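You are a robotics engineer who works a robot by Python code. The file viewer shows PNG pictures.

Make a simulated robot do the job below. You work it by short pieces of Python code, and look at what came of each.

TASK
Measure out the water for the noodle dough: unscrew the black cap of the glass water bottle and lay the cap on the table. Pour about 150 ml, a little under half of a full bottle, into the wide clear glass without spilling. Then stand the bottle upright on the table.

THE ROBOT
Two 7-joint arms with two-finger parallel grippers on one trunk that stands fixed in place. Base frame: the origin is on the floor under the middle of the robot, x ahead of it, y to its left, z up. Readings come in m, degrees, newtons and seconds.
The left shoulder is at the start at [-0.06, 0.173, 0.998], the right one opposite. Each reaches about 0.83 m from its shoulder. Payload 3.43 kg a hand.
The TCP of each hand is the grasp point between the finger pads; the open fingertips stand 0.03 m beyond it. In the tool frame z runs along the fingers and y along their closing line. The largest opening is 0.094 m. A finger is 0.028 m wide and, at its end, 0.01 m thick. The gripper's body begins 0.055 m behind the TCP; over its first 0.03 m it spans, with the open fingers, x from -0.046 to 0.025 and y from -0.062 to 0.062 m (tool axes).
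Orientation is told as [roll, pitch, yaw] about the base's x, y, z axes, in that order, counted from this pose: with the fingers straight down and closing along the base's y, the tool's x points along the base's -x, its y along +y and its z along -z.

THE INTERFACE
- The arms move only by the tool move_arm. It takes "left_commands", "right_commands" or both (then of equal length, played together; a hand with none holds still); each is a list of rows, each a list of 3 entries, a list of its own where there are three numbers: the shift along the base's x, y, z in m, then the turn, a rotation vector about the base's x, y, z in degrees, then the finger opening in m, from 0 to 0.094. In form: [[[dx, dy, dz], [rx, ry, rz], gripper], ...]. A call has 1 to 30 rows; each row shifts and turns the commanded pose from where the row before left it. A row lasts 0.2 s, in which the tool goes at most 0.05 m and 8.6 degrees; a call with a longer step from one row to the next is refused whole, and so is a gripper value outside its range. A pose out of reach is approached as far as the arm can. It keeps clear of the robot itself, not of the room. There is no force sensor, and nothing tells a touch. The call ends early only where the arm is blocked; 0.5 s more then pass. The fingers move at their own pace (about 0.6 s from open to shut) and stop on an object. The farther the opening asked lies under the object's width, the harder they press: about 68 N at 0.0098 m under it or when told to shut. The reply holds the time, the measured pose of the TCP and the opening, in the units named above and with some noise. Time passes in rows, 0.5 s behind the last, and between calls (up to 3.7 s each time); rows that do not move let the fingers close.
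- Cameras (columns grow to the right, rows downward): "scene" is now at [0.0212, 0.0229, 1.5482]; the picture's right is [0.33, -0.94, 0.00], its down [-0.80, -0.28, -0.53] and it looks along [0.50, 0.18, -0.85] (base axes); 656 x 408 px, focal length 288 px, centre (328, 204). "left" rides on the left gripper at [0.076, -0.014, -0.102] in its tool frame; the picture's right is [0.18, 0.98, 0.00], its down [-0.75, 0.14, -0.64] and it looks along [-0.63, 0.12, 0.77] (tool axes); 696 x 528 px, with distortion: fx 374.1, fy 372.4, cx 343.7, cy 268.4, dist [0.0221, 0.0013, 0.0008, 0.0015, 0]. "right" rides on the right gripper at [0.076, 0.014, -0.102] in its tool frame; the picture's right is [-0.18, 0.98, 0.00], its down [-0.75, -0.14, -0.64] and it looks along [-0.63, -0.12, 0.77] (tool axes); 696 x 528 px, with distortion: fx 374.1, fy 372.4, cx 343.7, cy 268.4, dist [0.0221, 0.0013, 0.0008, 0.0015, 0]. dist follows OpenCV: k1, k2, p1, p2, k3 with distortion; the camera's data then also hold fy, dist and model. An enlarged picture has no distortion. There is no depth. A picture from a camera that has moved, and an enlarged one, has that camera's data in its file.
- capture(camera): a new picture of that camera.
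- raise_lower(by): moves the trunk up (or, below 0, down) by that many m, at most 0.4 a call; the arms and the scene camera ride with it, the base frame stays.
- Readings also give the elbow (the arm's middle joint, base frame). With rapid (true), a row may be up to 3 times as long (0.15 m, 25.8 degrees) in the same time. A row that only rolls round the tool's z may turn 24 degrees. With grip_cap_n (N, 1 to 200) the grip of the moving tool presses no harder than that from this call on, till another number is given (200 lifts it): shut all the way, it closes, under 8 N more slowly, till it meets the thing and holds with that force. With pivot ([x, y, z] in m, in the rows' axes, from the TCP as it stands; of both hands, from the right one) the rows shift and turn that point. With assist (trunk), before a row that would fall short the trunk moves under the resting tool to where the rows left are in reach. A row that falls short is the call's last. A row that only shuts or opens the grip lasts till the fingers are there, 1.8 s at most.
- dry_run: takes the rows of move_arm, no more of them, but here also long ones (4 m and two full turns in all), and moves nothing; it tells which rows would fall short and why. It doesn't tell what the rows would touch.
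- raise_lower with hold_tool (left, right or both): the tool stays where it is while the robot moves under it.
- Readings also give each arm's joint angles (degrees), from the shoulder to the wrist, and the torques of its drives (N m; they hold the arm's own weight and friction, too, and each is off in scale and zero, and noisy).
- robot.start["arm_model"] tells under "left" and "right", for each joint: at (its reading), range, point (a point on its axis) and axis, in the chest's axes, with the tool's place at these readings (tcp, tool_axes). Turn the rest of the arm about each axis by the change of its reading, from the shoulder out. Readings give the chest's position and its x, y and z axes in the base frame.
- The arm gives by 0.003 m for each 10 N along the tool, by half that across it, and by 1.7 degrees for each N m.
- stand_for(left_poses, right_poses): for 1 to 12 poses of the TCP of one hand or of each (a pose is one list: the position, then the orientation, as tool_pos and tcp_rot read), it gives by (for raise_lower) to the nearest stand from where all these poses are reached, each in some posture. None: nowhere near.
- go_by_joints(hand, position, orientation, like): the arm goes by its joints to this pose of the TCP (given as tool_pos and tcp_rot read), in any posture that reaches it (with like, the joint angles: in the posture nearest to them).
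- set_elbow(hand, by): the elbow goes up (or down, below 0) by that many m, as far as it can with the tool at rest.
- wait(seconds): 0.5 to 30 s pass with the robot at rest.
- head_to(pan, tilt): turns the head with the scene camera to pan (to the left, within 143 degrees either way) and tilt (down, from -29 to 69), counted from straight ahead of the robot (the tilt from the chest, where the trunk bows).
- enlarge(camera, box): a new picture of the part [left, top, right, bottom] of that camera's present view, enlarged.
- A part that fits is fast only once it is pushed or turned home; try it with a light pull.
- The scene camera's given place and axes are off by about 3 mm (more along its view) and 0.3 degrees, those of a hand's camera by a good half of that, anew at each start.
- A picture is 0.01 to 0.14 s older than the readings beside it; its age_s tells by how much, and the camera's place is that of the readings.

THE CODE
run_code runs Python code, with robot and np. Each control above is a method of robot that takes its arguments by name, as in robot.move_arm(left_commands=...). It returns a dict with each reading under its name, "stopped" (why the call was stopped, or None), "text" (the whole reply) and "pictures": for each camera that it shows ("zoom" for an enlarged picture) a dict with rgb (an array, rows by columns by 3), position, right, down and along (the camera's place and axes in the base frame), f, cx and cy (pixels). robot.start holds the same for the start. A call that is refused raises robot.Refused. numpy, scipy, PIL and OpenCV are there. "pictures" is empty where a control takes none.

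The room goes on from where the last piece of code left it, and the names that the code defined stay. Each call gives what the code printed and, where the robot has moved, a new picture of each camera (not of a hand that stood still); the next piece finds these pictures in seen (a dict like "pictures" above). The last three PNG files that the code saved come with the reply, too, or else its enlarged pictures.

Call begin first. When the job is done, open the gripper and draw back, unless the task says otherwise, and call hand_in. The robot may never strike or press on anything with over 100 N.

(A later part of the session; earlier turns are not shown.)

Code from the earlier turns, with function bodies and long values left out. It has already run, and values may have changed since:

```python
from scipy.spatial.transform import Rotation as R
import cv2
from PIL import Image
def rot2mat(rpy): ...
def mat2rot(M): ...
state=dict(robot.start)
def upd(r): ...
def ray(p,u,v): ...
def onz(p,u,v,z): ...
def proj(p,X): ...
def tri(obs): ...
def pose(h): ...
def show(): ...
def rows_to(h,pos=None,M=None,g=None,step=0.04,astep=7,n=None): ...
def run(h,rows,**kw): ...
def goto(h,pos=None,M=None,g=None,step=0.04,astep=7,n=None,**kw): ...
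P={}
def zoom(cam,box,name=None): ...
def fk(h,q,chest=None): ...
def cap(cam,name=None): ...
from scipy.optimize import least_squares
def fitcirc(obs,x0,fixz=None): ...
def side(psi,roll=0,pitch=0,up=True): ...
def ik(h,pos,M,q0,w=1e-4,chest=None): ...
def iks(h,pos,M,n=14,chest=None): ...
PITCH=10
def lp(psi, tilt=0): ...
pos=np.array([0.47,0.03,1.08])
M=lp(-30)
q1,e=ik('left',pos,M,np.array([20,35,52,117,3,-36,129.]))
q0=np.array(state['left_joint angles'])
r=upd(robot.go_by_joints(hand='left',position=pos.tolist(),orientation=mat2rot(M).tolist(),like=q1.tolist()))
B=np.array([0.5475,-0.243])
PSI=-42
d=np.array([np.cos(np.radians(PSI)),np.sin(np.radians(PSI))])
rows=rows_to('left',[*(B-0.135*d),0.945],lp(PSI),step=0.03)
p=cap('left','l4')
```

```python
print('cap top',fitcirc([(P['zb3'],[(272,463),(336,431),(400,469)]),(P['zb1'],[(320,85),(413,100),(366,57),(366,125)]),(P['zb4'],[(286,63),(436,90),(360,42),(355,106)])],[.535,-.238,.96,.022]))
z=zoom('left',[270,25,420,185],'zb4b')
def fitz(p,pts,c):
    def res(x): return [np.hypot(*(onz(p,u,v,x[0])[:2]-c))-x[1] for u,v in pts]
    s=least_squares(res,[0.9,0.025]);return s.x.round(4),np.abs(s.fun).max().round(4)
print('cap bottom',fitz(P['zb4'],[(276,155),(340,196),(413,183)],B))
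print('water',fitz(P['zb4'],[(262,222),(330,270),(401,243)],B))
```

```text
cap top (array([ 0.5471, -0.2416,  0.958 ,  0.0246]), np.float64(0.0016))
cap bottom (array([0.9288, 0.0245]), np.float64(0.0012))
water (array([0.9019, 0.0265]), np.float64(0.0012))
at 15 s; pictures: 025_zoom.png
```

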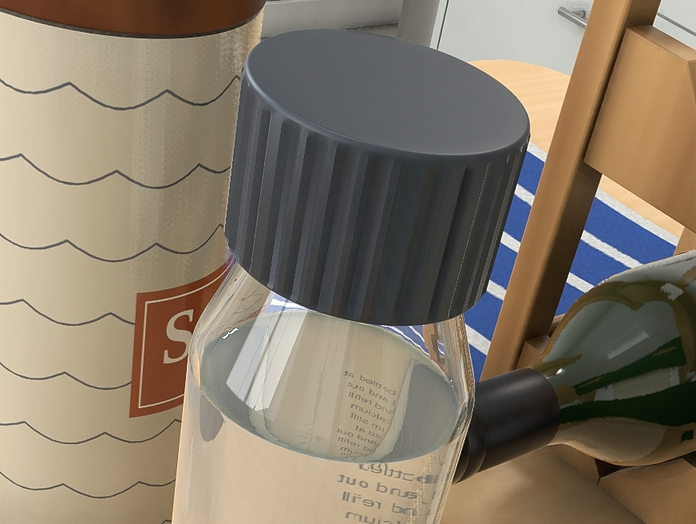

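```python
B=np.array([0.548,-0.2413]);ZG=0.842
rows=rows_to('left',[*(B-0.10*d),ZG],lp(PSI),g=0.084,step=0.025)
print(robot.dry_run(left_commands=rows)['text'])
run('left',rows);upd(robot.wait(seconds=0.5));show()
goto('left',[*(B-0.055*d),ZG],lp(PSI),step=0.02);upd(robot.wait(seconds=0.5));show()
p=cap('left','l5');print(proj(p,[[*B,0.74],[*B,0.842],[*B,0.9]]))
print(fk('left',state['left_joint angles'])[2].round(3))
```

```text
every row is in reach
left [0.4745, -0.1758, 0.8425] [0.4, 80.0, 138.3] 0.084 [7.1, 70.7, 42.7, 99.8, -14.4, -43.8, 122.5] elbow [0.2636, 0.2153, 1.0217]
right [0.1874, -0.4528, 1.126] [-0.1, 0.0, -0.1] 0.0939 [20.1, -13.5, -10.8, 87.1, -14.9, 88.1, -34.4] elbow [-0.0532, -0.2767, 1.3052]
t 17.0 chest [-0.0893, -0.001, 1.0021] [-0.275, 0.06]
left [0.5066, -0.2044, 0.843] [-1.8, 79.8, 136.8] 0.084 [1.8, 74.4, 42.4, 88.1, -12.3, -38.3, 121.7] elbow [0.2635, 0.1851, 1.0141]
right [0.1875, -0.4527, 1.126] [-0.1, 0.0, -0.1] 0.0939 [20.1, -13.5, -10.8, 87.1, -14.9, 88.1, -34.4] elbow [-0.0532, -0.2767, 1.3052]
t 18.6 chest [-0.0892, -0.001, 1.0021] [-0.275, 0.06]
[[318.12534208 290.99747211]
 [347.16354753 157.29923386]
 [380.71497574   3.04384426]]
[[-0.081  0.118  0.851]
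 [-0.06   0.172  0.998]
 [ 0.036  0.184  1.007]
 [ 0.264  0.18   1.013]
 [ 0.317  0.103  0.973]
 [ 0.354 -0.072  0.879]
 [ 0.406 -0.118  0.867]]
at 19 s; pictures: scene, left
```

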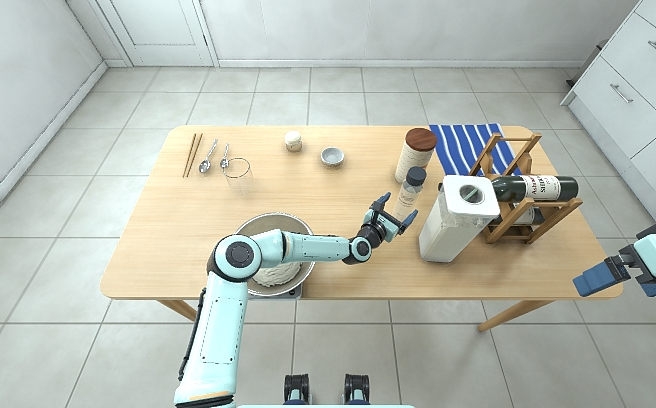

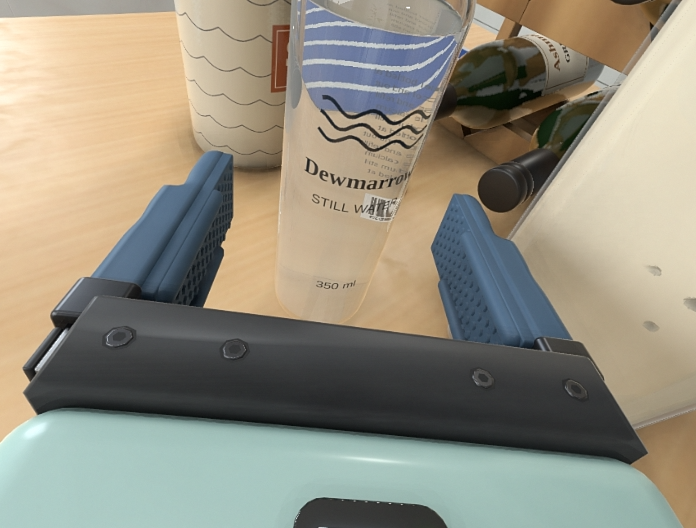

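```python
B=np.array([0.5474,-0.242])
goto('left',[*(B+0.002*d),ZG],lp(PSI),step=0.015);upd(robot.wait(seconds=0.5));show()
cap('left','l6');Image.fromarray(P['l6']['rgb']).save('a.png')
Z=[0,0,0]
run('left',[[Z,Z,0.066]]*2)
r=run('left',[[Z,Z,0.0]]*6,grip_cap_n=25);show()
r=run('left',[[Z,Z,0.0]]*3,grip_cap_n=200);show()
```

```text
left [0.5477, -0.2441, 0.8427] [0.3, 80.2, 138.2] 0.084 [-4.6, 81.4, 43.6, 69.2, -13.7, -28.2, 122.5] elbow [0.262, 0.1356, 0.9891]
right [0.1874, -0.4528, 1.126] [-0.1, 0.0, -0.1] 0.0939 [20.1, -13.5, -10.8, 87.1, -14.9, 88.1, -34.4] elbow [-0.0532, -0.2767, 1.3052]
t 20.3 chest [-0.0892, -0.001, 1.0021] [-0.275, 0.06]
left [0.5472, -0.2431, 0.8423] [-0.6, 80.1, 137.3] 0.0608 [-4.7, 81.3, 43.5, 69.2, -13.6, -28.3, 122.3] elbow [0.259, 0.1324, 0.9907]
right [0.1874, -0.4528, 1.126] [-0.1, 0.0, -0.1] 0.0939 [20.1, -13.5, -10.8, 87.1, -14.9, 88.1, -34.4] elbow [-0.0532, -0.2767, 1.3052]
t 22.9 chest [-0.0893, -0.001, 1.0021] [-0.275, 0.06]
left [0.5474, -0.2431, 0.8424] [-0.1, 80.1, 137.9] 0.0605 [-4.8, 81.3, 43.4, 69.1, -13.4, -28.1, 122.3] elbow [0.2619, 0.1302, 0.9894]
right [0.1873, -0.4528, 1.126] [-0.1, 0.0, -0.1] 0.0939 [20.1, -13.5, -10.8, 87.1, -14.9, 88.1, -34.4] elbow [-0.0532, -0.2767, 1.3052]
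t 23.6 chest [-0.0894, -0.001, 1.0021] [-0.275, 0.06]
at 24 s; pictures: scene, left, a.png
```

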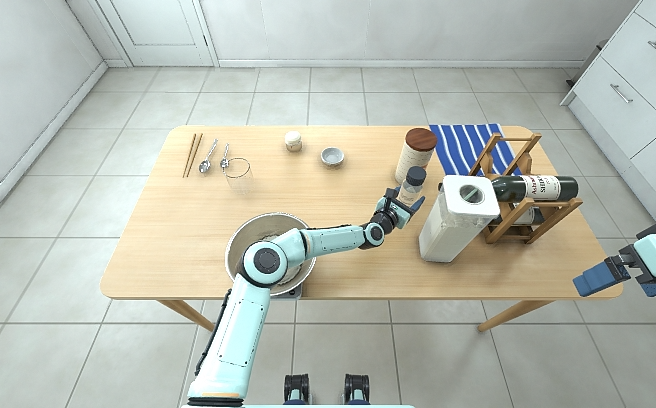

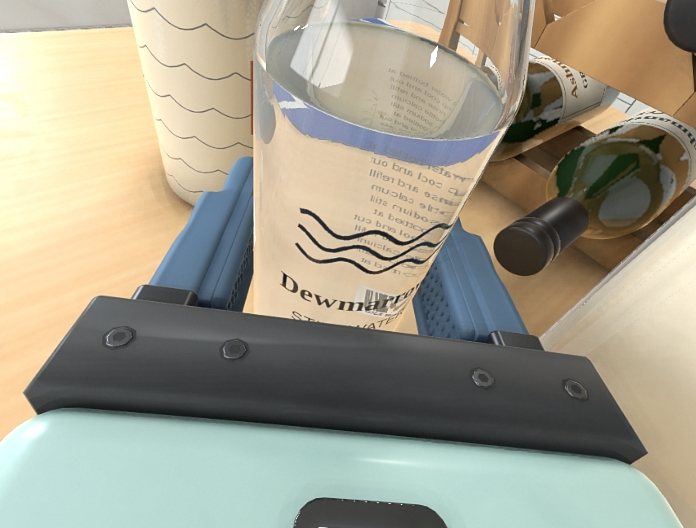

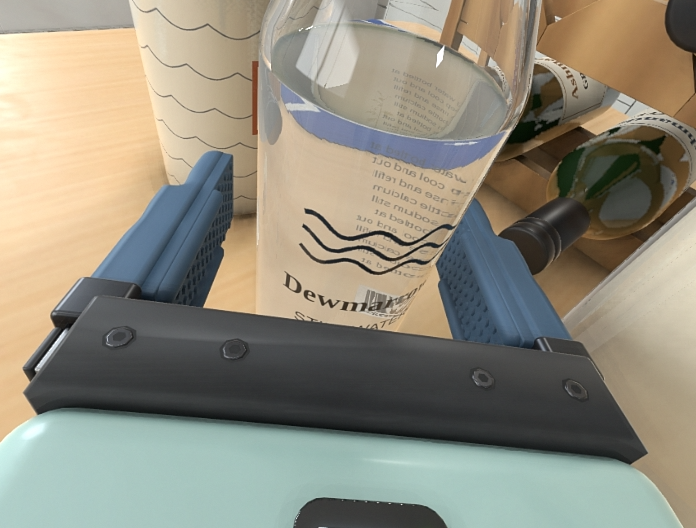

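```python
pL0,ML0=pose('left')
axis_t=ML0.T@np.array([0,0,1.])   # bottle axis in tool frame
print(axis_t)
U=np.array([0.48,-0.11])
run('left',[[[0,0,0.005],Z,0.0]]*4)
upd(robot.wait(seconds=0.5));show()
Rz=lambda a:R.from_euler('z',a,degrees=True).as_matrix()
rows=rows_to('left',[*U,0.862],Rz(14)@ML0,step=0.018)
print(robot.dry_run(left_commands=rows)['text'])
run('left',rows);upd(robot.wait(seconds=0.5));show()
print(fk('left',state['left_joint angles'])[2].round(3))
```

```text
[ 9.85109326e-01 -3.00072736e-04 -1.71928838e-01]
left [0.5475, -0.2443, 0.8627] [-0.6, 80.3, 137.3] 0.0606 [-5.5, 78.6, 43.2, 70.6, -10.4, -28.2, 121.2] elbow [0.2651, 0.1329, 1.0037]
right [0.1875, -0.4527, 1.126] [-0.1, 0.0, -0.1] 0.0939 [20.1, -13.5, -10.8, 87.1, -14.9, 88.1, -34.4] elbow [-0.0532, -0.2767, 1.3052]
t 25.4 chest [-0.0892, -0.001, 1.0021] [-0.275, 0.06]
every row is in reach
left [0.4799, -0.1119, 0.8632] [1.7, 80.4, 153.3] 0.0606 [9.0, 64.1, 41.4, 108.5, -4.9, -58.3, 122.4] elbow [0.2536, 0.2362, 1.0559]
right [0.1875, -0.453, 1.1259] [-0.1, 0.0, -0.1] 0.0939 [20.1, -13.4, -10.8, 87.0, -14.9, 88.3, -34.4] elbow [-0.0555, -0.2755, 1.3013]
t 28.2 chest [-0.0898, 0.001, 1.0019] [-0.275, 0.06]
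[[-0.082  0.12   0.851]
 [-0.06   0.174  0.998]
 [ 0.03   0.202  1.02 ]
 [ 0.253  0.237  1.054]
 [ 0.293  0.157  1.005]
 [ 0.302 -0.014  0.897]
 [ 0.363 -0.047  0.886]]
at 28 s; pictures: scene, left
```

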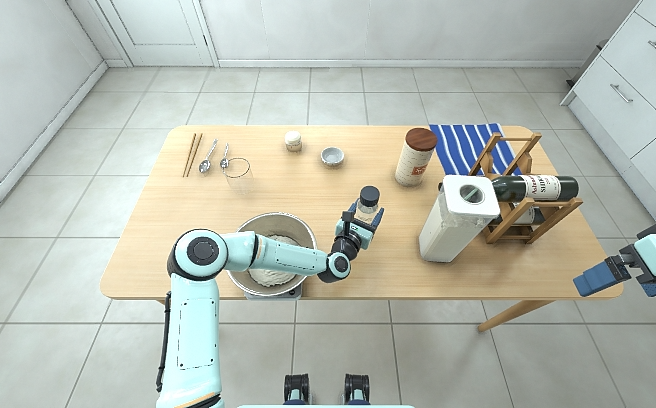

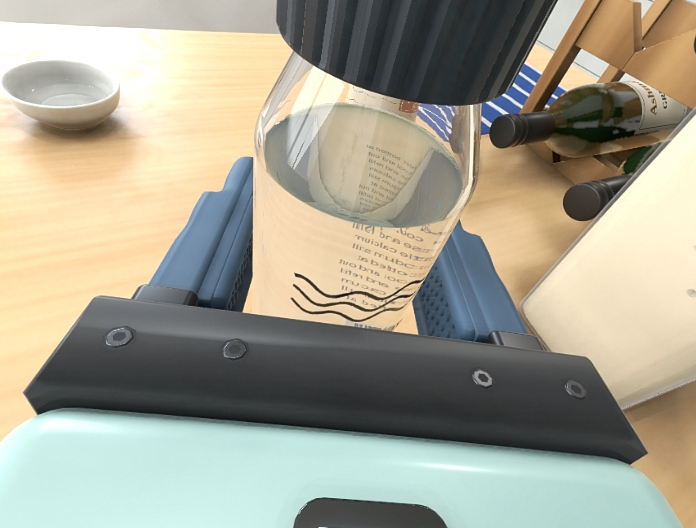

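```python
P['l7']=seen['left']
z=zoom('scene',[325,175,415,255],'zb5')
print(state['left_joint torques'])
print(proj(z,[[*U,0.958],[*U,0.978]]))
print('cap bottom',fitcirc([(P['l7'],[(277,30),(310,66),(380,97),(450,105),(500,93)])],[.48,-.11,.93,.0245],0.929))
print('cap bottom',fitcirc([(P['l7'],[(277,30),(310,66),(380,97),(450,105),(500,93)])],[.48,-.11,.93,.0245],0.949))
```

```text
[-4.43, -14.37, 4.86, -1.24, -0.27, -0.65, -0.24]
[[331.62789573  88.05554695]
 [336.51819927  63.59520665]]
cap bottom (array([ 0.4753, -0.1046,  0.9464,  0.0223]), np.float64(0.0004))
cap bottom (array([ 0.4244, -0.0663,  0.93  ,  0.005 ]), np.float64(0.0001))
at 28 s; pictures: 046_zoom.png
```

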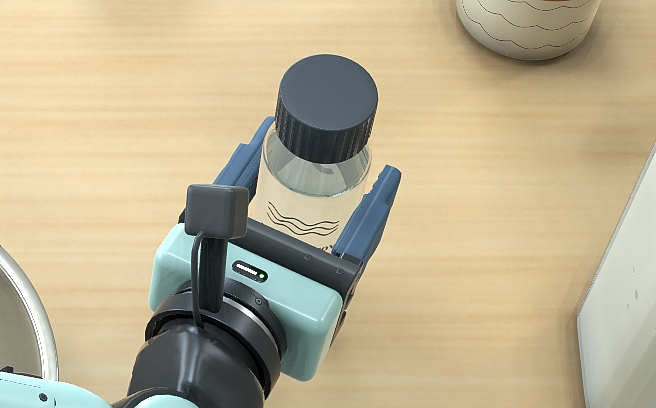

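```python
r=run('left',[[Z,Z,0.072]],grip_cap_n=200);print(r['text'])
run('left',[[[0,0,-0.007],Z,0.072]]*3);upd(robot.wait(seconds=0.5));show()
cap('left','l8')
r=run('left',[[Z,Z,0.0]]);print(r['text'])
r=upd(robot.wait(seconds=1.0));show()
cap('left','l9')
Image.fromarray(np.hstack([P['l8']['rgb'],P['l9']['rgb']])).save('a.png')
```

```text
t: 28.8
left_tool_pos: [0.4789, -0.1102, 0.8608]
left_tcp_rot: [-0.6, 80.2, 151.4]
left_grip_width: 0.0714
left_joint angles: [8.8, 64.2, 41.1, 108.6, -4.4, -58.9, 122.0]
left_joint torques: [-6.63, -15.59, 6.61, -1.78, -0.79, -0.65, -0.04]
left_elbow: [0.2521, 0.2373, 1.0545]
right_tool_pos: [0.1875, -0.4528, 1.126]
right_tcp_rot: [-0.1, 0.0, -0.1]
right_grip_width: 0.0939
right_joint angles: [20.1, -13.4, -10.8, 86.9, -14.9, 88.3, -34.4]
right_joint torques: [-0.12, -7.15, 2.03, -5.42, -0.05, -0.06, -0.06]
right_elbow: [-0.0555, -0.2755, 1.3013]
left joints allow a turn about the tool's z of: [330.0, -120.0]
trunk travel left (down, up): [-0.275, 0.06]
chest position: [-0.0898, 0.0012, 1.0018]
chest axes: [[0.9891, 0.0, -0.1471], [0.0, 1.0, 0.0], [0.1471, 0.0, 0.9891]]
head pan, tilt: [0.1, 55.1]
left [0.481, -0.1107, 0.8406] [-0.9, 80.2, 151.2] 0.0714 [9.2, 67.1, 40.0, 107.1, -7.2, -59.5, 122.5] elbow [0.2579, 0.2311, 1.0349]
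right [0.1875, -0.4527, 1.126] [-0.1, 0.0, -0.1] 0.0939 [20.1, -13.4, -10.8, 87.0, -14.9, 88.3, -34.4] elbow [-0.0555, -0.2755, 1.3013]
t 30.3 chest [-0.0898, 0.0012, 1.0018] [-0.275, 0.06]
t: 31.2
left_tool_pos: [0.4797, -0.1098, 0.8409]
left_tcp_rot: [-0.3, 80.3, 151.5]
left_grip_width: 0.0605
left_joint angles: [9.2, 67.1, 40.1, 107.1, -7.2, -59.4, 122.5]
left_joint torques: [-4.48, -14.86, 5.51, -2.48, -0.52, -0.87, -0.02]
left_elbow: [0.2579, 0.2311, 1.0349]
right_tool_pos: [0.1872, -0.4529, 1.1259]
right_tcp_rot: [-0.1, 0.0, -0.1]
right_grip_width: 0.0939
right_joint angles: [20.1, -13.4, -10.8, 87.0, -14.9, 88.3, -34.4]
right_joint torques: [-0.36, -7.34, 2.24, -5.5, -0.03, -0.02, -0.08]
right_elbow: [-0.0555, -0.2755, 1.3013]
left joints allow a turn about the tool's z of: [320.0, -120.0]
trunk travel left (down, up): [-0.275, 0.06]
chest position: [-0.09, 0.0011, 1.0018]
chest axes: [[0.9892, 0.0, -0.1469], [0.0, 1.0, 0.0001], [0.1469, -0.0001, 0.9892]]
head pan, tilt: [0.1, 55.1]
left [0.4797, -0.1097, 0.8409] [-0.3, 80.3, 151.6] 0.0605 [9.3, 67.1, 40.1, 107.1, -7.2, -59.3, 122.5] elbow [0.2579, 0.2311, 1.0349]
right [0.1872, -0.4529, 1.126] [-0.1, 0.0, -0.1] 0.0939 [20.1, -13.4, -10.8, 87.0, -14.9, 88.3, -34.4] elbow [-0.0555, -0.2755, 1.3013]
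t 32.2 chest [-0.09, 0.0011, 1.0018] [-0.275, 0.06]
at 32 s; pictures: scene, left, a.png
```

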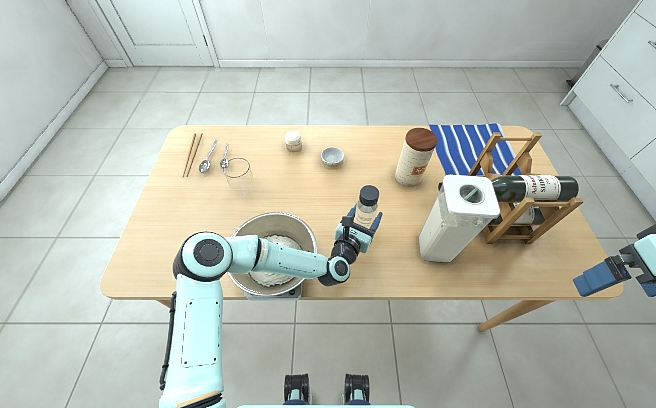

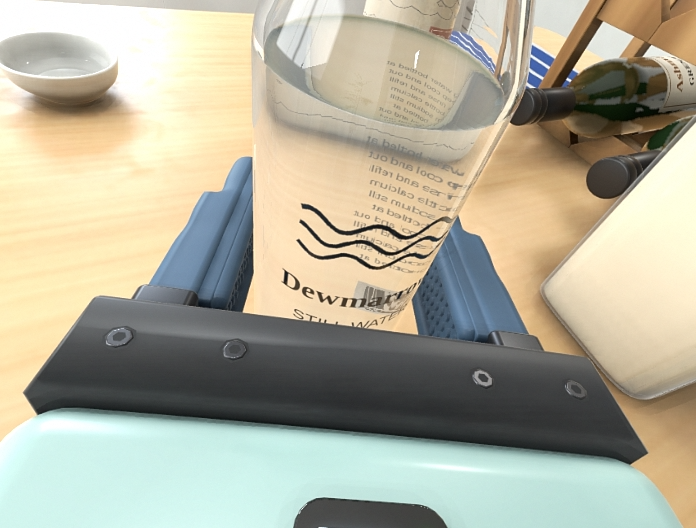

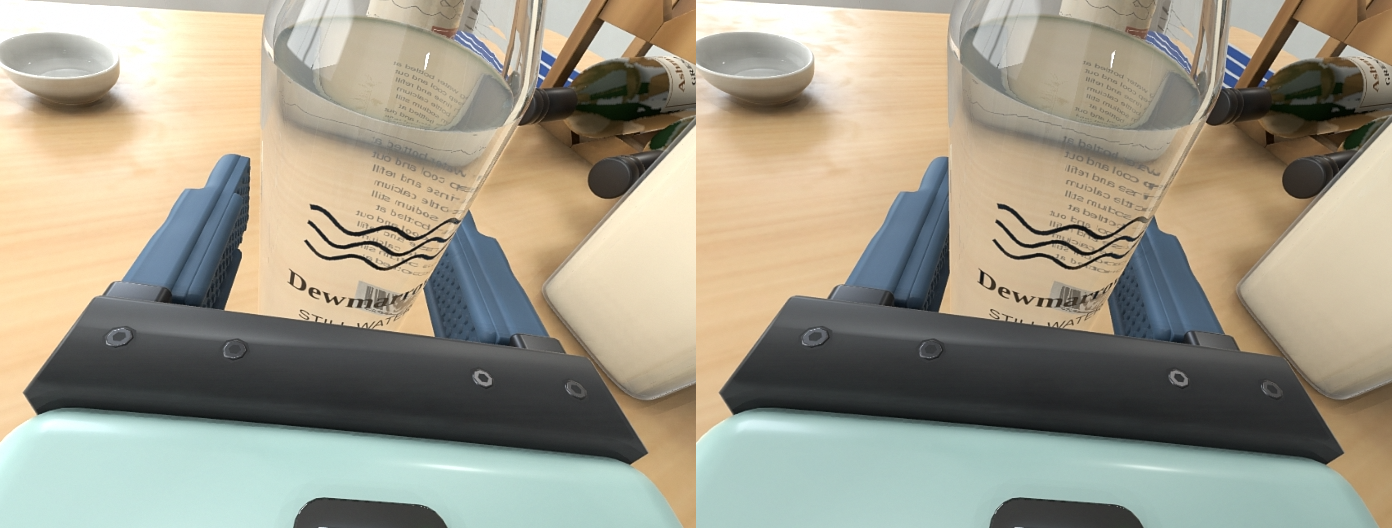

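```python
def shift(a,b,box=(290,195,440,280)):
    l,t,r_,bt=box
    A=cv2.cvtColor(a['rgb'],cv2.COLOR_RGB2GRAY);Bm=cv2.cvtColor(b['rgb'],cv2.COLOR_RGB2GRAY)
    T=A[t:bt,l:r_];m=cv2.matchTemplate(Bm,T,cv2.TM_CCOEFF_NORMED);_,mx,_,loc=cv2.minMaxLoc(m)
    return loc[0]-l,loc[1]-t,round(mx,2)
run('left',[[[0,0,0.002],Z,0.0]]*4);show();print(state['left_joint torques'])
for i in range(4):
    p=cap('left');print(state['t'],shift(P['l9'],p),state['left_joint torques'],state['left_tool_pos'])
    upd(robot.wait(seconds=1.0))
```

```text
left [0.4819, -0.111, 0.8486] [-0.3, 80.1, 151.6] 0.0605 [9.2, 66.0, 40.6, 107.4, -6.1, -58.8, 122.2] elbow [0.2542, 0.2361, 1.0424]
right [0.1878, -0.4528, 1.126] [-0.1, 0.0, -0.1] 0.0939 [20.1, -13.4, -10.8, 86.9, -14.9, 88.3, -34.4] elbow [-0.0555, -0.2755, 1.3013]
t 33.7 chest [-0.0895, 0.0011, 1.0019] [-0.275, 0.06]
[-7.92, -17.95, 9.14, -2.5, -1.83, -1.3, -0.05]
33.7 (0, 0, 1.0) [-7.92, -17.95, 9.14, -2.5, -1.83, -1.3, -0.05] [0.4819, -0.111, 0.8486]
34.7 (0, 0, 1.0) [-7.74, -17.83, 9.25, -2.4, -1.87, -1.38, 0.01] [0.4822, -0.1115, 0.8481]
35.7 (0, 0, 1.0) [-7.88, -17.66, 9.18, -2.37, -1.84, -1.36, -0.04] [0.4822, -0.1115, 0.8481]
36.7 (0, 0, 1.0) [-7.58, -17.84, 9.24, -2.09, -1.85, -1.41, 0.06] [0.4822, -0.1115, 0.8481]
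at 38 s; pictures: scene, left
```

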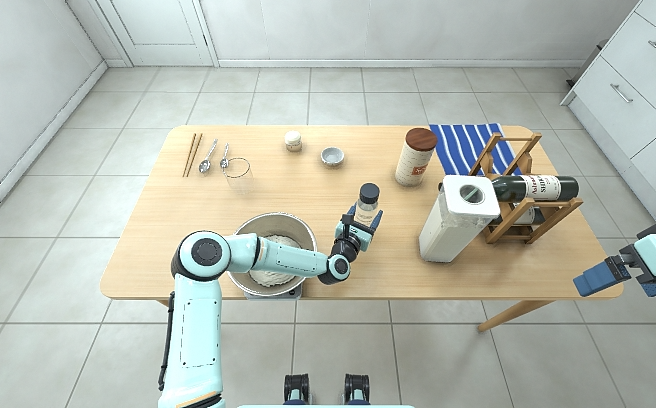

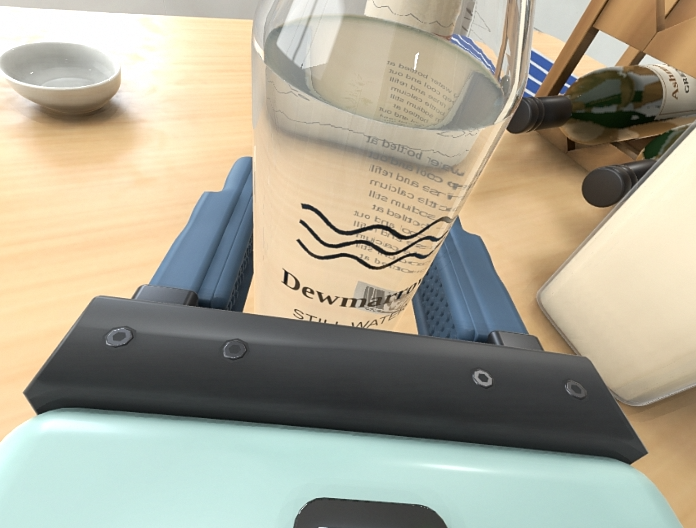

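```python
run('left',[[[0,0,0.012],Z,0.0],[[0,0,-0.012],Z,0.0],[[0,0,0.012],Z,0.0],[Z,Z,0.0],[[0.015,-0.008,0],Z,0.0],[[-0.015,0.008,0],Z,0.0]]);
p=cap('left');print(state['t'],shift(P['l9'],p),state['left_joint torques'],state['left_tool_pos'],state['left_grip_width'])
upd(robot.wait(seconds=3.0))
p=cap('left');print(state['t'],shift(P['l9'],p),state['left_joint torques'],state['left_tool_pos'],state['left_grip_width'])
```

```text
39.3 (0, 0, 1.0) [-7.64, -17.24, 9.42, -2.76, -1.96, -1.26, 0.06] [0.4812, -0.1108, 0.8608] 0.0605
42.3 (0, 0, 1.0) [-7.8, -17.59, 9.14, -2.59, -1.86, -1.34, 0.0] [0.4812, -0.111, 0.8605] 0.0605
at 42 s; pictures: scene, left
```

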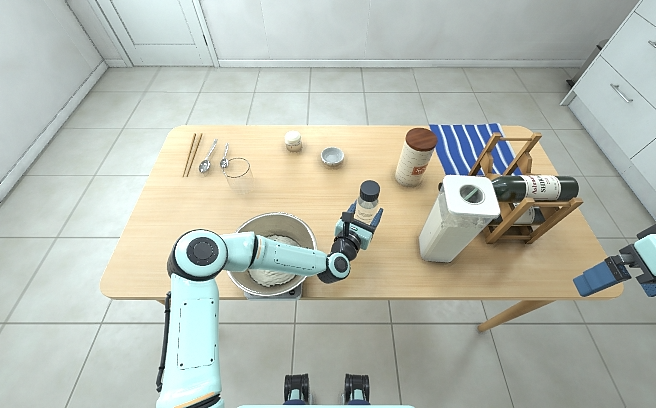

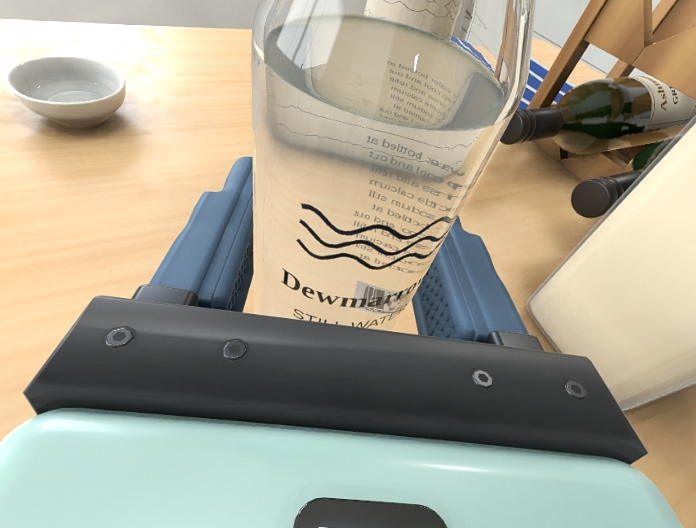

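```python
run('left',[[[0,0,-0.004],Z,0.0]]*4+[[[0,0,-0.002],Z,0.0]]*2);upd(robot.wait(seconds=0.5))
p=cap('left');print(shift(P['l9'],p),state['left_joint torques'])
rows=rows_to('right',[0.44,-0.13,1.11],rot2mat([0,0,0]),step=0.035)
print(robot.dry_run(right_commands=rows)['text'])
run('right',rows);
r=goto('right',[0.44,-0.11,1.03],rot2mat([0,0,0]),step=0.025);r=upd(robot.wait(seconds=0.5));show();print(r['text'])
cap('right','r1');print(proj(P['r1'],[[*U,0.958]]))
```

```text
(0, 0, 1.0) [-7.89, -17.34, 9.05, -1.84, -1.86, -1.29, 0.0]
every row is in reach
left [0.4815, -0.1105, 0.8414] [-0.4, 80.1, 151.6] 0.0605 [9.7, 67.4, 40.7, 107.1, -7.2, -59.2, 121.9] elbow [0.2585, 0.2338, 1.0364]
right [0.4405, -0.1108, 1.0291] [0.4, 0.0, 0.0] 0.0939 [-8.6, 29.9, 18.0, 67.1, -30.3, 85.2, 25.7] elbow [0.1623, -0.2288, 1.2249]
t 49.0 chest [-0.0895, 0.0011, 1.0019] [-0.275, 0.06]
t: 49.0
left_tool_pos: [0.4815, -0.1105, 0.8414]
left_tcp_rot: [-0.4, 80.1, 151.6]
left_grip_width: 0.0605
left_joint angles: [9.7, 67.4, 40.7, 107.1, -7.2, -59.2, 121.9]
left_joint torques: [-7.66, -17.47, 9.0, -2.12, -1.84, -1.32, 0.06]
left_elbow: [0.2585, 0.2338, 1.0364]
right_tool_pos: [0.4405, -0.1108, 1.0291]
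right_tcp_rot: [0.4, 0.0, 0.0]
right_grip_width: 0.0939
right_joint angles: [-8.6, 29.9, 18.0, 67.1, -30.3, 85.2, 25.7]
right_joint torques: [-4.71, -14.29, 3.73, -5.07, -0.03, -0.02, -0.08]
right_elbow: [0.1623, -0.2288, 1.2249]
trunk travel left (down, up): [-0.275, 0.06]
chest position: [-0.0895, 0.0011, 1.0019]
chest axes: [[0.9891, 0.0, -0.1475], [0.0, 1.0, 0.0001], [0.1475, -0.0001, 0.9891]]
head pan, tilt: [0.1, 55.1]
[[357.86695163 229.80995696]]
at 49 s; pictures: scene, right, left
```

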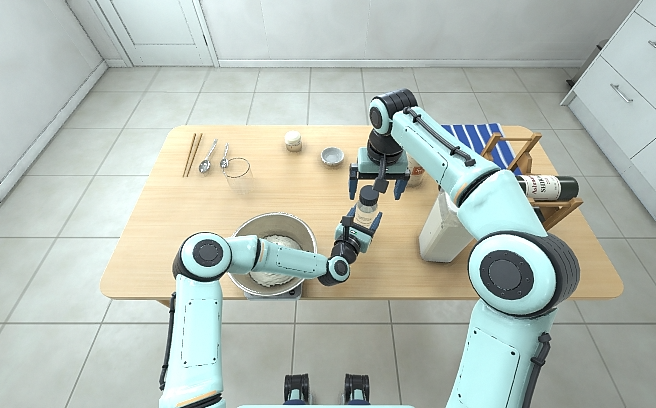

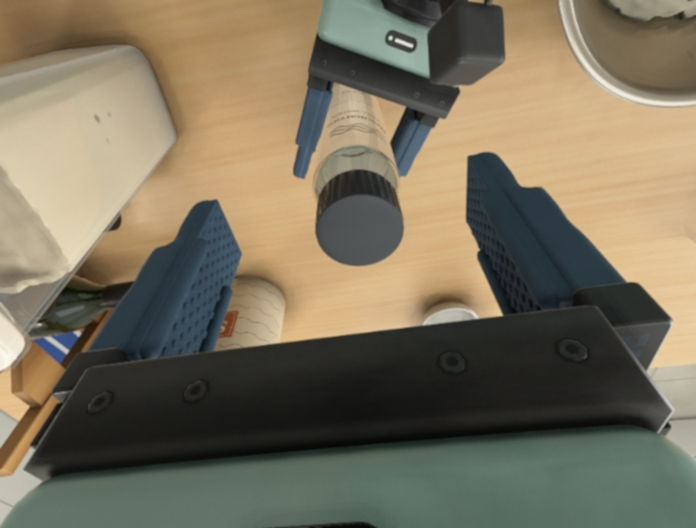

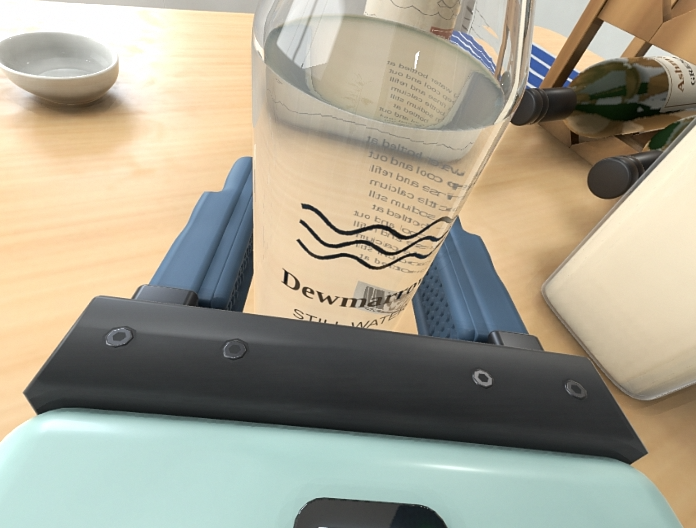

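```python
run('left',[[[0,0,-0.001],Z,0.0]])
z1=zoom('right',[300,165,420,285],'zc1')
run('right',[[[0.04/7,0,0],[0,0,-8],0.094]]*7+[[Z,[0,0,-20],0.094]]*4);upd(robot.wait(seconds=0.5));show()
p=cap('right','r2');c=proj(p,[[*U,0.958]])[0];print(c)
z2=zoom('right',[int(c[0]-75),int(c[1]-75),int(c[0]+75),int(c[1]+75)],'zc2')
```

```text
left [0.4814, -0.1101, 0.8414] [0.3, 80.3, 152.2] 0.0605 [9.9, 67.5, 40.7, 107.1, -7.5, -59.2, 122.1] elbow [0.2571, 0.2328, 1.0359]
right [0.4802, -0.1134, 1.0295] [0.2, -0.1, -135.6] 0.0939 [-20.8, 38.7, -5.3, 49.7, -18.4, 89.1, 150.8] elbow [0.1884, -0.1764, 1.2079]
t 52.4 chest [-0.0898, 0.001, 1.002] [-0.275, 0.06]
[337.92919216 157.74806804]
at 52 s; pictures: scene, right, 080_zoom.png, 084_zoom.png
```

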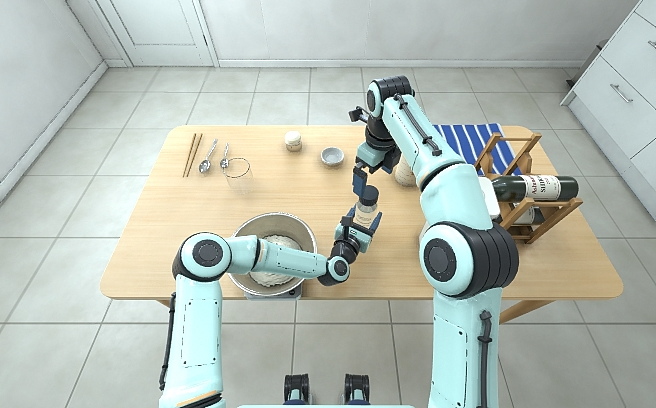

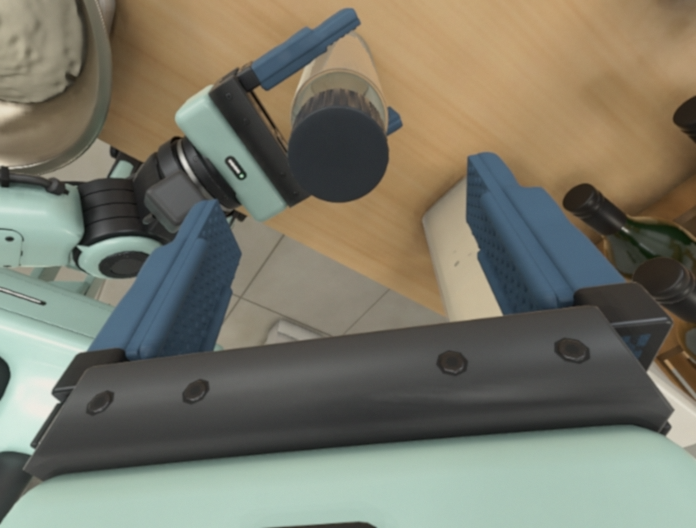

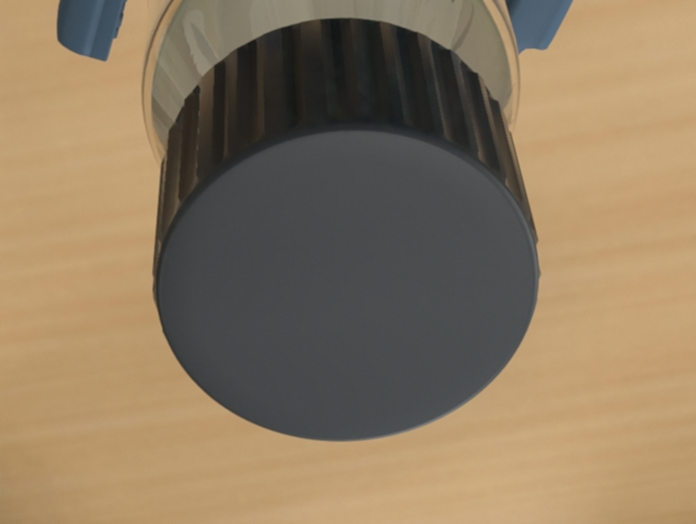

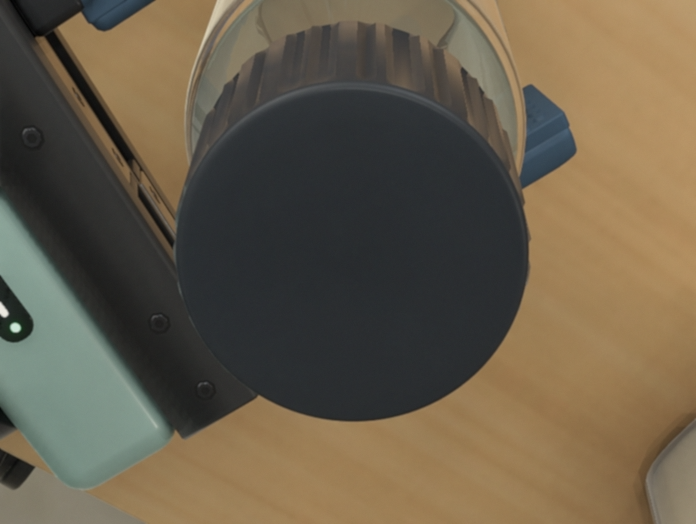

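```python
o1=(P['zc1'],[(156,290),(538,275),(350,126),(340,441)]);o2=(P['zc2'],[(175,255),(529,255),(352,83),(352,421)])
x,e=fitcirc([o1,o2],[.48,-.11,.958,.0245]);print(x,e)
print(fitcirc([o1],[.48,-.11,.958,.0245],x[2]),fitcirc([o2],[.48,-.11,.958,.0245],x[2]))
C=x[:2].copy();ZC=x[2]
rows=rows_to('right',[*C,ZC+0.035],rot2mat([0,0,-138]),g=0.075,step=0.02)
run('right',rows);upd(robot.wait(seconds=0.5));show()
rows=rows_to('right',[*C,ZC+0.005],rot2mat([0,0,-138]),g=0.075,step=0.01)
run('right',rows);upd(robot.wait(seconds=0.5));show()
print(robot.dry_run(right_commands=[[Z,[0,0,15],0.075]]*20)['text'])
```

```text
[ 0.4805 -0.1095  0.9605  0.0242] 0.0004
(array([ 0.4805, -0.1091,  0.9579,  0.0242]), np.float64(0.0001)) (array([ 0.4806, -0.1098, -0.1194,  0.0242]), np.float64(0.0001))
left [0.4814, -0.1101, 0.8414] [0.2, 80.3, 152.2] 0.0605 [9.9, 67.5, 40.7, 107.1, -7.5, -59.2, 122.0] elbow [0.2571, 0.2328, 1.0359]
right [0.4794, -0.1068, 0.9959] [0.3, -0.1, -138.2] 0.075 [-20.5, 38.7, -6.2, 56.2, -18.0, 82.8, 154.4] elbow [0.1886, -0.1764, 1.2082]
t 53.7 chest [-0.0898, 0.001, 1.002] [-0.275, 0.06]
left [0.4814, -0.11, 0.8414] [0.2, 80.2, 152.1] 0.0605 [9.9, 67.5, 40.7, 107.1, -7.5, -59.2, 122.0] elbow [0.2571, 0.2328, 1.0359]
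right [0.4825, -0.1104, 0.9656] [-0.3, 0.2, -138.2] 0.075 [-19.2, 39.1, -6.4, 60.6, -17.5, 77.5, 154.4] elbow [0.1929, -0.1847, 1.2034]
t 55.3 chest [-0.0898, 0.001, 1.002] [-0.275, 0.06]
every row is in reach
at 55 s; pictures: scene, right
```

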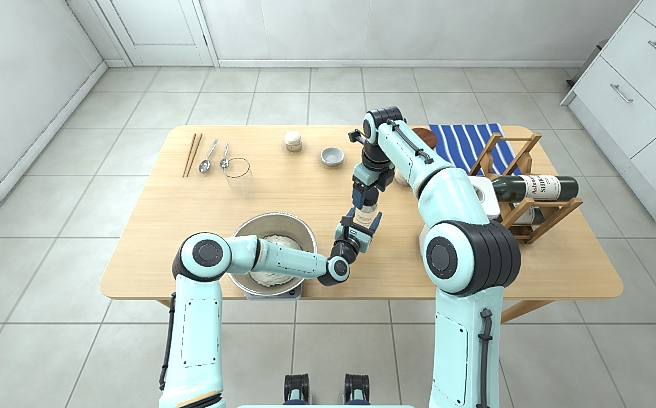

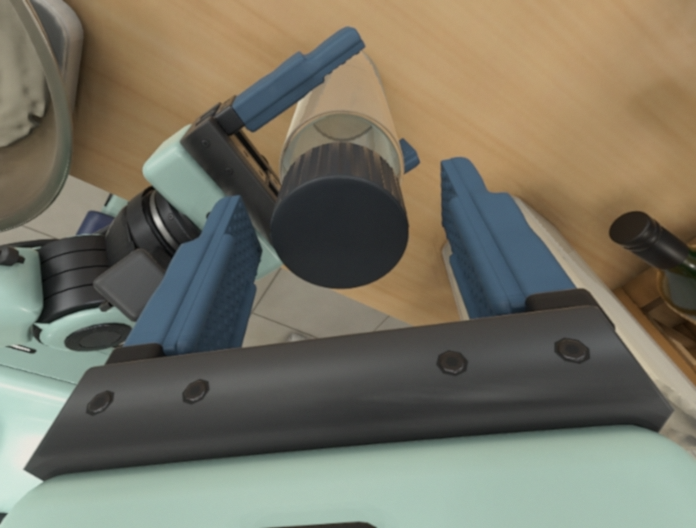

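```python
run('right',[[[-0.0012,0.0005,-0.002],Z,0.075]]);upd(robot.wait(seconds=0.5));show()
run('right',[[Z,Z,0.0]]);upd(robot.wait(seconds=0.5));show();print(state['right_joint torques'],state['left_joint torques'])
cap('right','r3');cap('left','l10');print(shift(P['l9'],P['l10']))
run('right',[[Z,[0,0,5],0.0]]*8);show();print(state['right_joint torques'],state['left_joint torques'])
cap('right','r4');p=cap('left');print(shift(P['l9'],p))
Image.fromarray(np.hstack([P['r3']['rgb'],P['r4']['rgb']])).save('a.png')
```

```text
left [0.4814, -0.11, 0.8414] [0.2, 80.3, 152.1] 0.0605 [9.9, 67.5, 40.7, 107.1, -7.5, -59.2, 122.0] elbow [0.2571, 0.2328, 1.0359]
right [0.4789, -0.1114, 0.9635] [-0.3, 0.2, -138.2] 0.075 [-19.2, 38.9, -6.5, 61.3, -17.6, 77.0, 154.5] elbow [0.1928, -0.186, 1.204]
t 56.3 chest [-0.0898, 0.001, 1.002] [-0.275, 0.06]
left [0.4815, -0.1102, 0.8414] [-0.4, 80.2, 151.6] 0.0605 [9.8, 67.4, 40.7, 107.1, -7.4, -59.1, 122.0] elbow [0.2571, 0.2328, 1.0359]
right [0.4786, -0.1112, 0.9634] [-0.4, 0.2, -138.2] 0.0474 [-19.1, 38.8, -6.4, 61.4, -17.5, 77.0, 154.5] elbow [0.1916, -0.185, 1.2049]
t 57.8 chest [-0.0898, 0.0011, 1.002] [-0.275, 0.06]
[-5.26, -15.08, 2.0, -5.56, -0.17, -0.1, -0.08] [-4.86, -15.45, 6.39, -1.95, -0.61, -1.07, 0.01]
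(0, 0, 0.98)
left [0.4799, -0.1081, 0.8397] [-1.6, 80.4, 150.5] 0.0605 [9.9, 67.4, 40.6, 107.2, -7.5, -59.4, 121.9] elbow [0.2546, 0.2375, 1.0333]
right [0.4795, -0.1099, 0.965] [-0.3, 0.2, -98.0] 0.0474 [-14.1, 39.0, 3.3, 60.8, -23.7, 78.7, 117.5] elbow [0.1943, -0.1986, 1.1966]
t 59.8 chest [-0.0899, 0.0014, 1.0017] [-0.275, 0.06]
[-5.31, -13.44, 2.6, -4.75, -0.3, 0.13, -0.15] [-7.01, -14.32, 7.77, -0.94, -1.16, -0.34, 0.17]
(0, 0, 0.97)
at 60 s; pictures: scene, right, a.png
```

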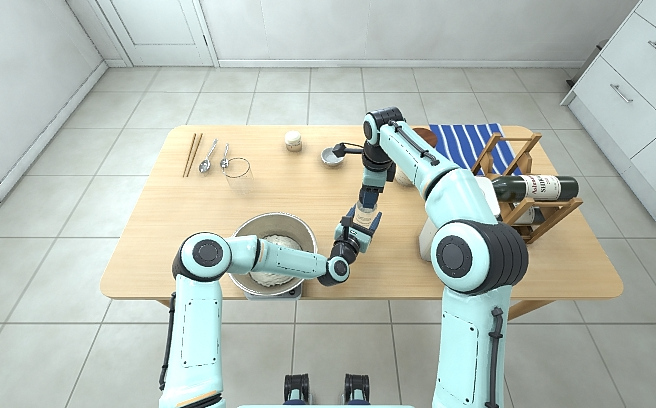

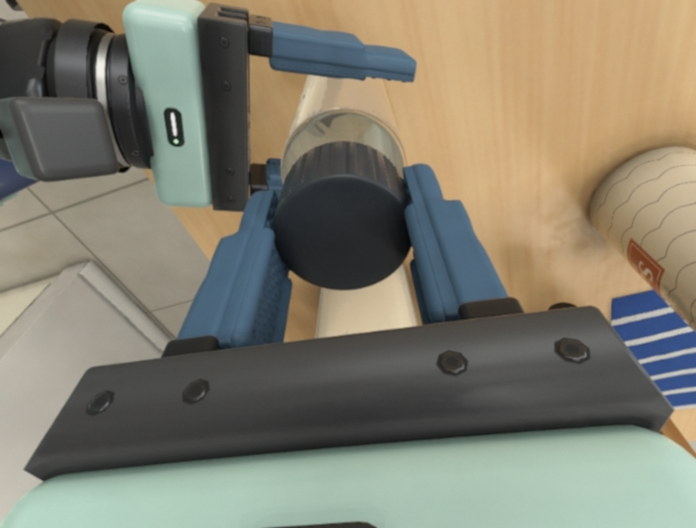

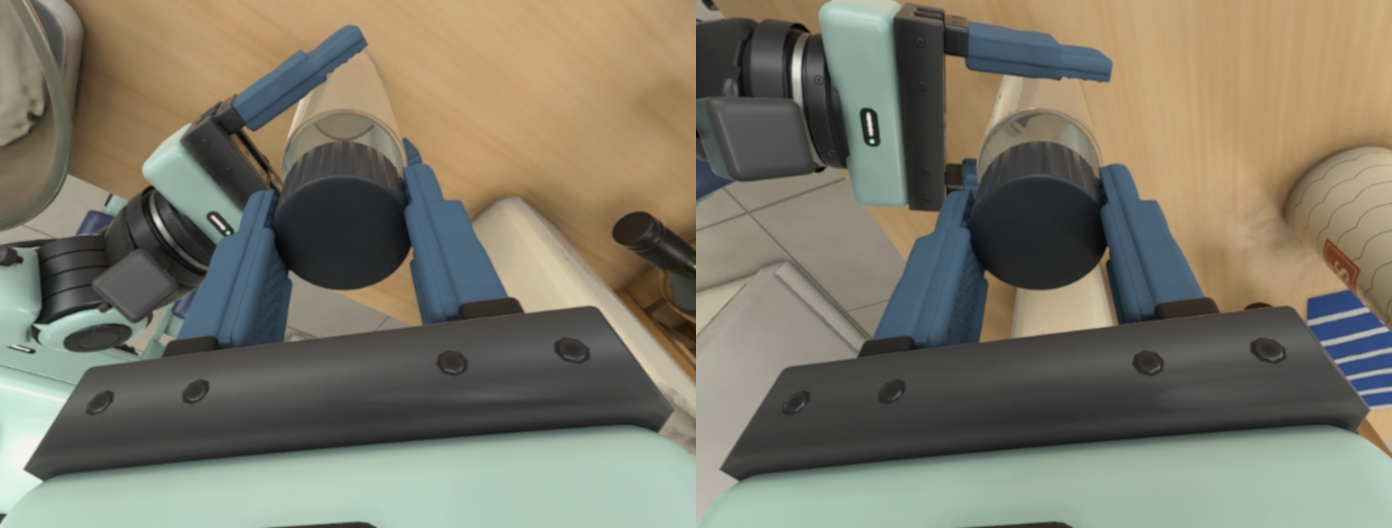

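```python
def rep():
    print(state['t'],'R',state['right_tool_pos'],state['right_tcp_rot'],state['right_grip_width'],'j7',state['right_joint angles'][6],state['right_joint torques'],'\n    L',state['left_tool_pos'],state['left_tcp_rot'],state['left_joint torques'],'dz',round(state['right_tool_pos'][2]-state['left_tool_pos'][2],4))
for i in range(3):
    run('right',[[[0,0,0.00012],[0,0,10],0.0]]*5);rep()
    p=cap('left');print(shift(P['l9'],p))
```

```text
61.3 R [0.4801, -0.1092, 0.965] [-0.1, 0.4, -48.0] 0.0474 j7 69.9 [-5.7, -15.31, 3.21, -4.11, 0.07, 0.19, -0.05] 
    L [0.4796, -0.1083, 0.8397] [-2.3, 80.4, 149.5] [-6.95, -14.57, 7.36, -1.82, -1.01, -0.51, 0.26] dz 0.1253
(0, 0, 0.97)
62.8 R [0.4796, -0.1097, 0.9645] [-0.2, 0.2, 2.2] 0.0474 j7 22.4 [-4.1, -14.26, 3.05, -4.22, -0.15, 0.65, -0.18] 
    L [0.4797, -0.1095, 0.8403] [-4.5, 80.5, 147.5] [-6.09, -15.68, 7.31, -2.32, -0.5, -0.67, 0.41] dz 0.1242
(0, 0, 0.97)
64.3 R [0.4801, -0.1093, 0.9653] [-0.3, 0.1, 52.2] 0.0474 j7 -24.3 [-4.48, -14.62, 3.38, -3.93, -0.25, 0.66, -0.15] 
    L [0.48, -0.1096, 0.8402] [-4.0, 80.2, 147.9] [-5.55, -15.71, 6.81, -2.81, -0.48, -0.96, 0.3] dz 0.1251
(0, 0, 0.98)
at 64 s; pictures: scene, right
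```

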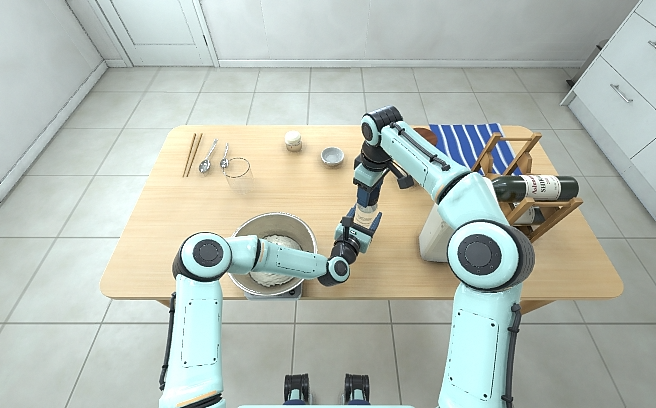

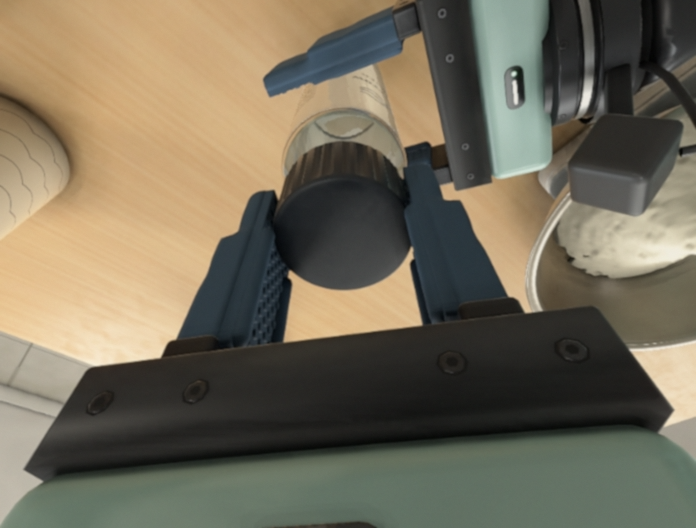

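```python
for n in (5,5,3):
    run('right',[[[0,0,0.00012],[0,0,10],0.0]]*n);rep()
    p=cap('left');print(shift(P['l9'],p))
zoom('scene',[335,170,405,240])
```

```text
65.7 R [0.4789, -0.1092, 0.9665] [-0.2, 0.1, 102.3] 0.0474 j7 -72.6 [-3.38, -15.51, 3.88, -3.72, -0.45, 0.3, -0.15] 
    L [0.4802, -0.1088, 0.8399] [-3.7, 80.1, 148.3] [-5.35, -15.53, 6.38, -2.24, -0.67, -1.15, 0.35] dz 0.1266
(0, 0, 0.98)
67.0 R [0.481, -0.1082, 0.9672] [-0.2, 0.0, 152.0] 0.0474 j7 -120.2 [-3.26, -14.99, 3.8, -3.28, -0.58, 0.07, -0.12] 
    L [0.4815, -0.11, 0.8414] [-2.2, 79.8, 150.0] [-6.01, -14.93, 6.41, -1.63, -1.0, -0.99, 0.23] dz 0.1258
(0, 0, 0.98)
68.0 R [0.4808, -0.1079, 0.9675] [-0.3, 0.1, -177.9] 0.0474 j7 -149.3 [-4.55, -14.37, 4.75, -3.52, -0.36, -0.3, -0.15] 
    L [0.4814, -0.1096, 0.8414] [-0.7, 80.0, 151.3] [-7.36, -14.97, 7.02, -0.9, -0.95, -0.37, -0.01] dz 0.1261
(0, 0, 0.98)
at 68 s; pictures: scene, right, left, 115_zoom.png
```

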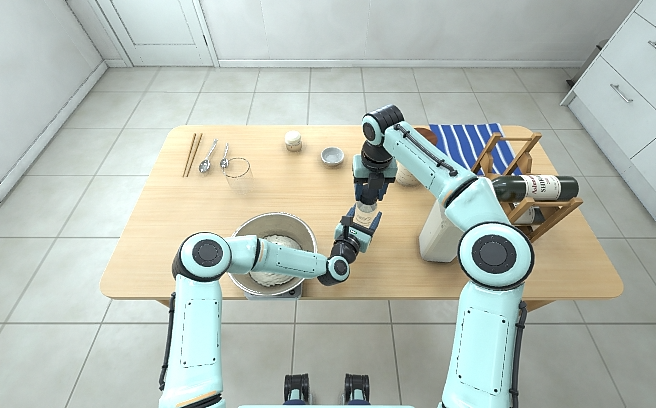

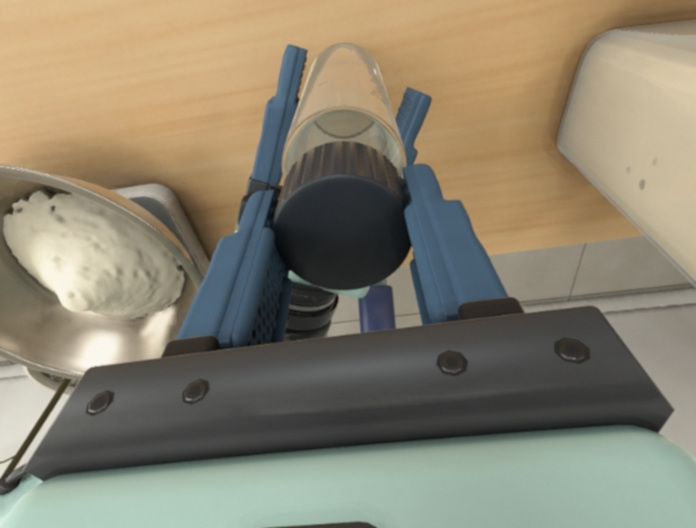

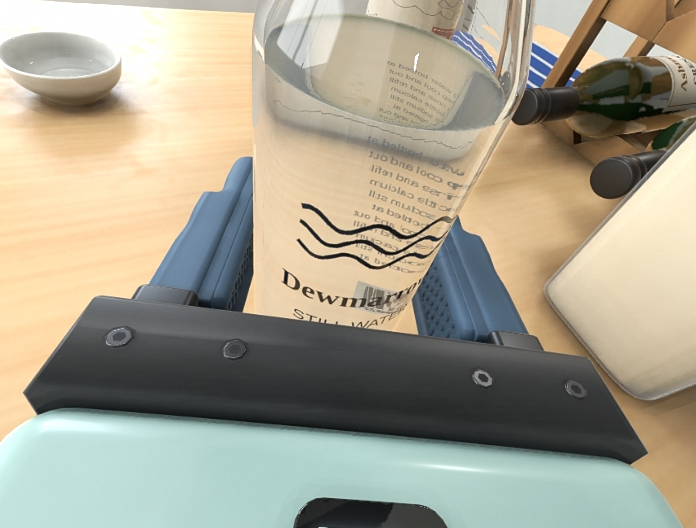

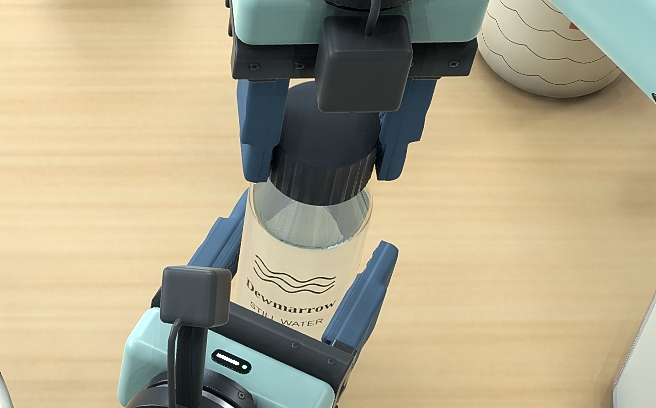

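```python
a=zoom('right',[260,30,420,190],'zp0')
run('right',[[[0,0,0.002],Z,0.0]]*2);upd(robot.wait(seconds=0.5));rep()
b=zoom('right',[260,30,420,190],'zp1')
p=cap('left');print(shift(P['l9'],p))
Image.fromarray(np.hstack([a['rgb'],b['rgb']])).save('a.png')
```

```text
69.3 R [0.4798, -0.1097, 0.9664] [-0.3, 0.1, -178.0] 0.0474 j7 -149.2 [-6.02, -20.15, 6.57, -4.98, -0.34, -0.03, -0.05] 
    L [0.4822, -0.11, 0.8411] [-1.1, 79.9, 150.8] [-5.46, -14.88, 5.95, -1.51, -0.62, -0.73, 0.04] dz 0.1253
(0, 0, 0.98)
at 69 s; pictures: scene, a.png
```

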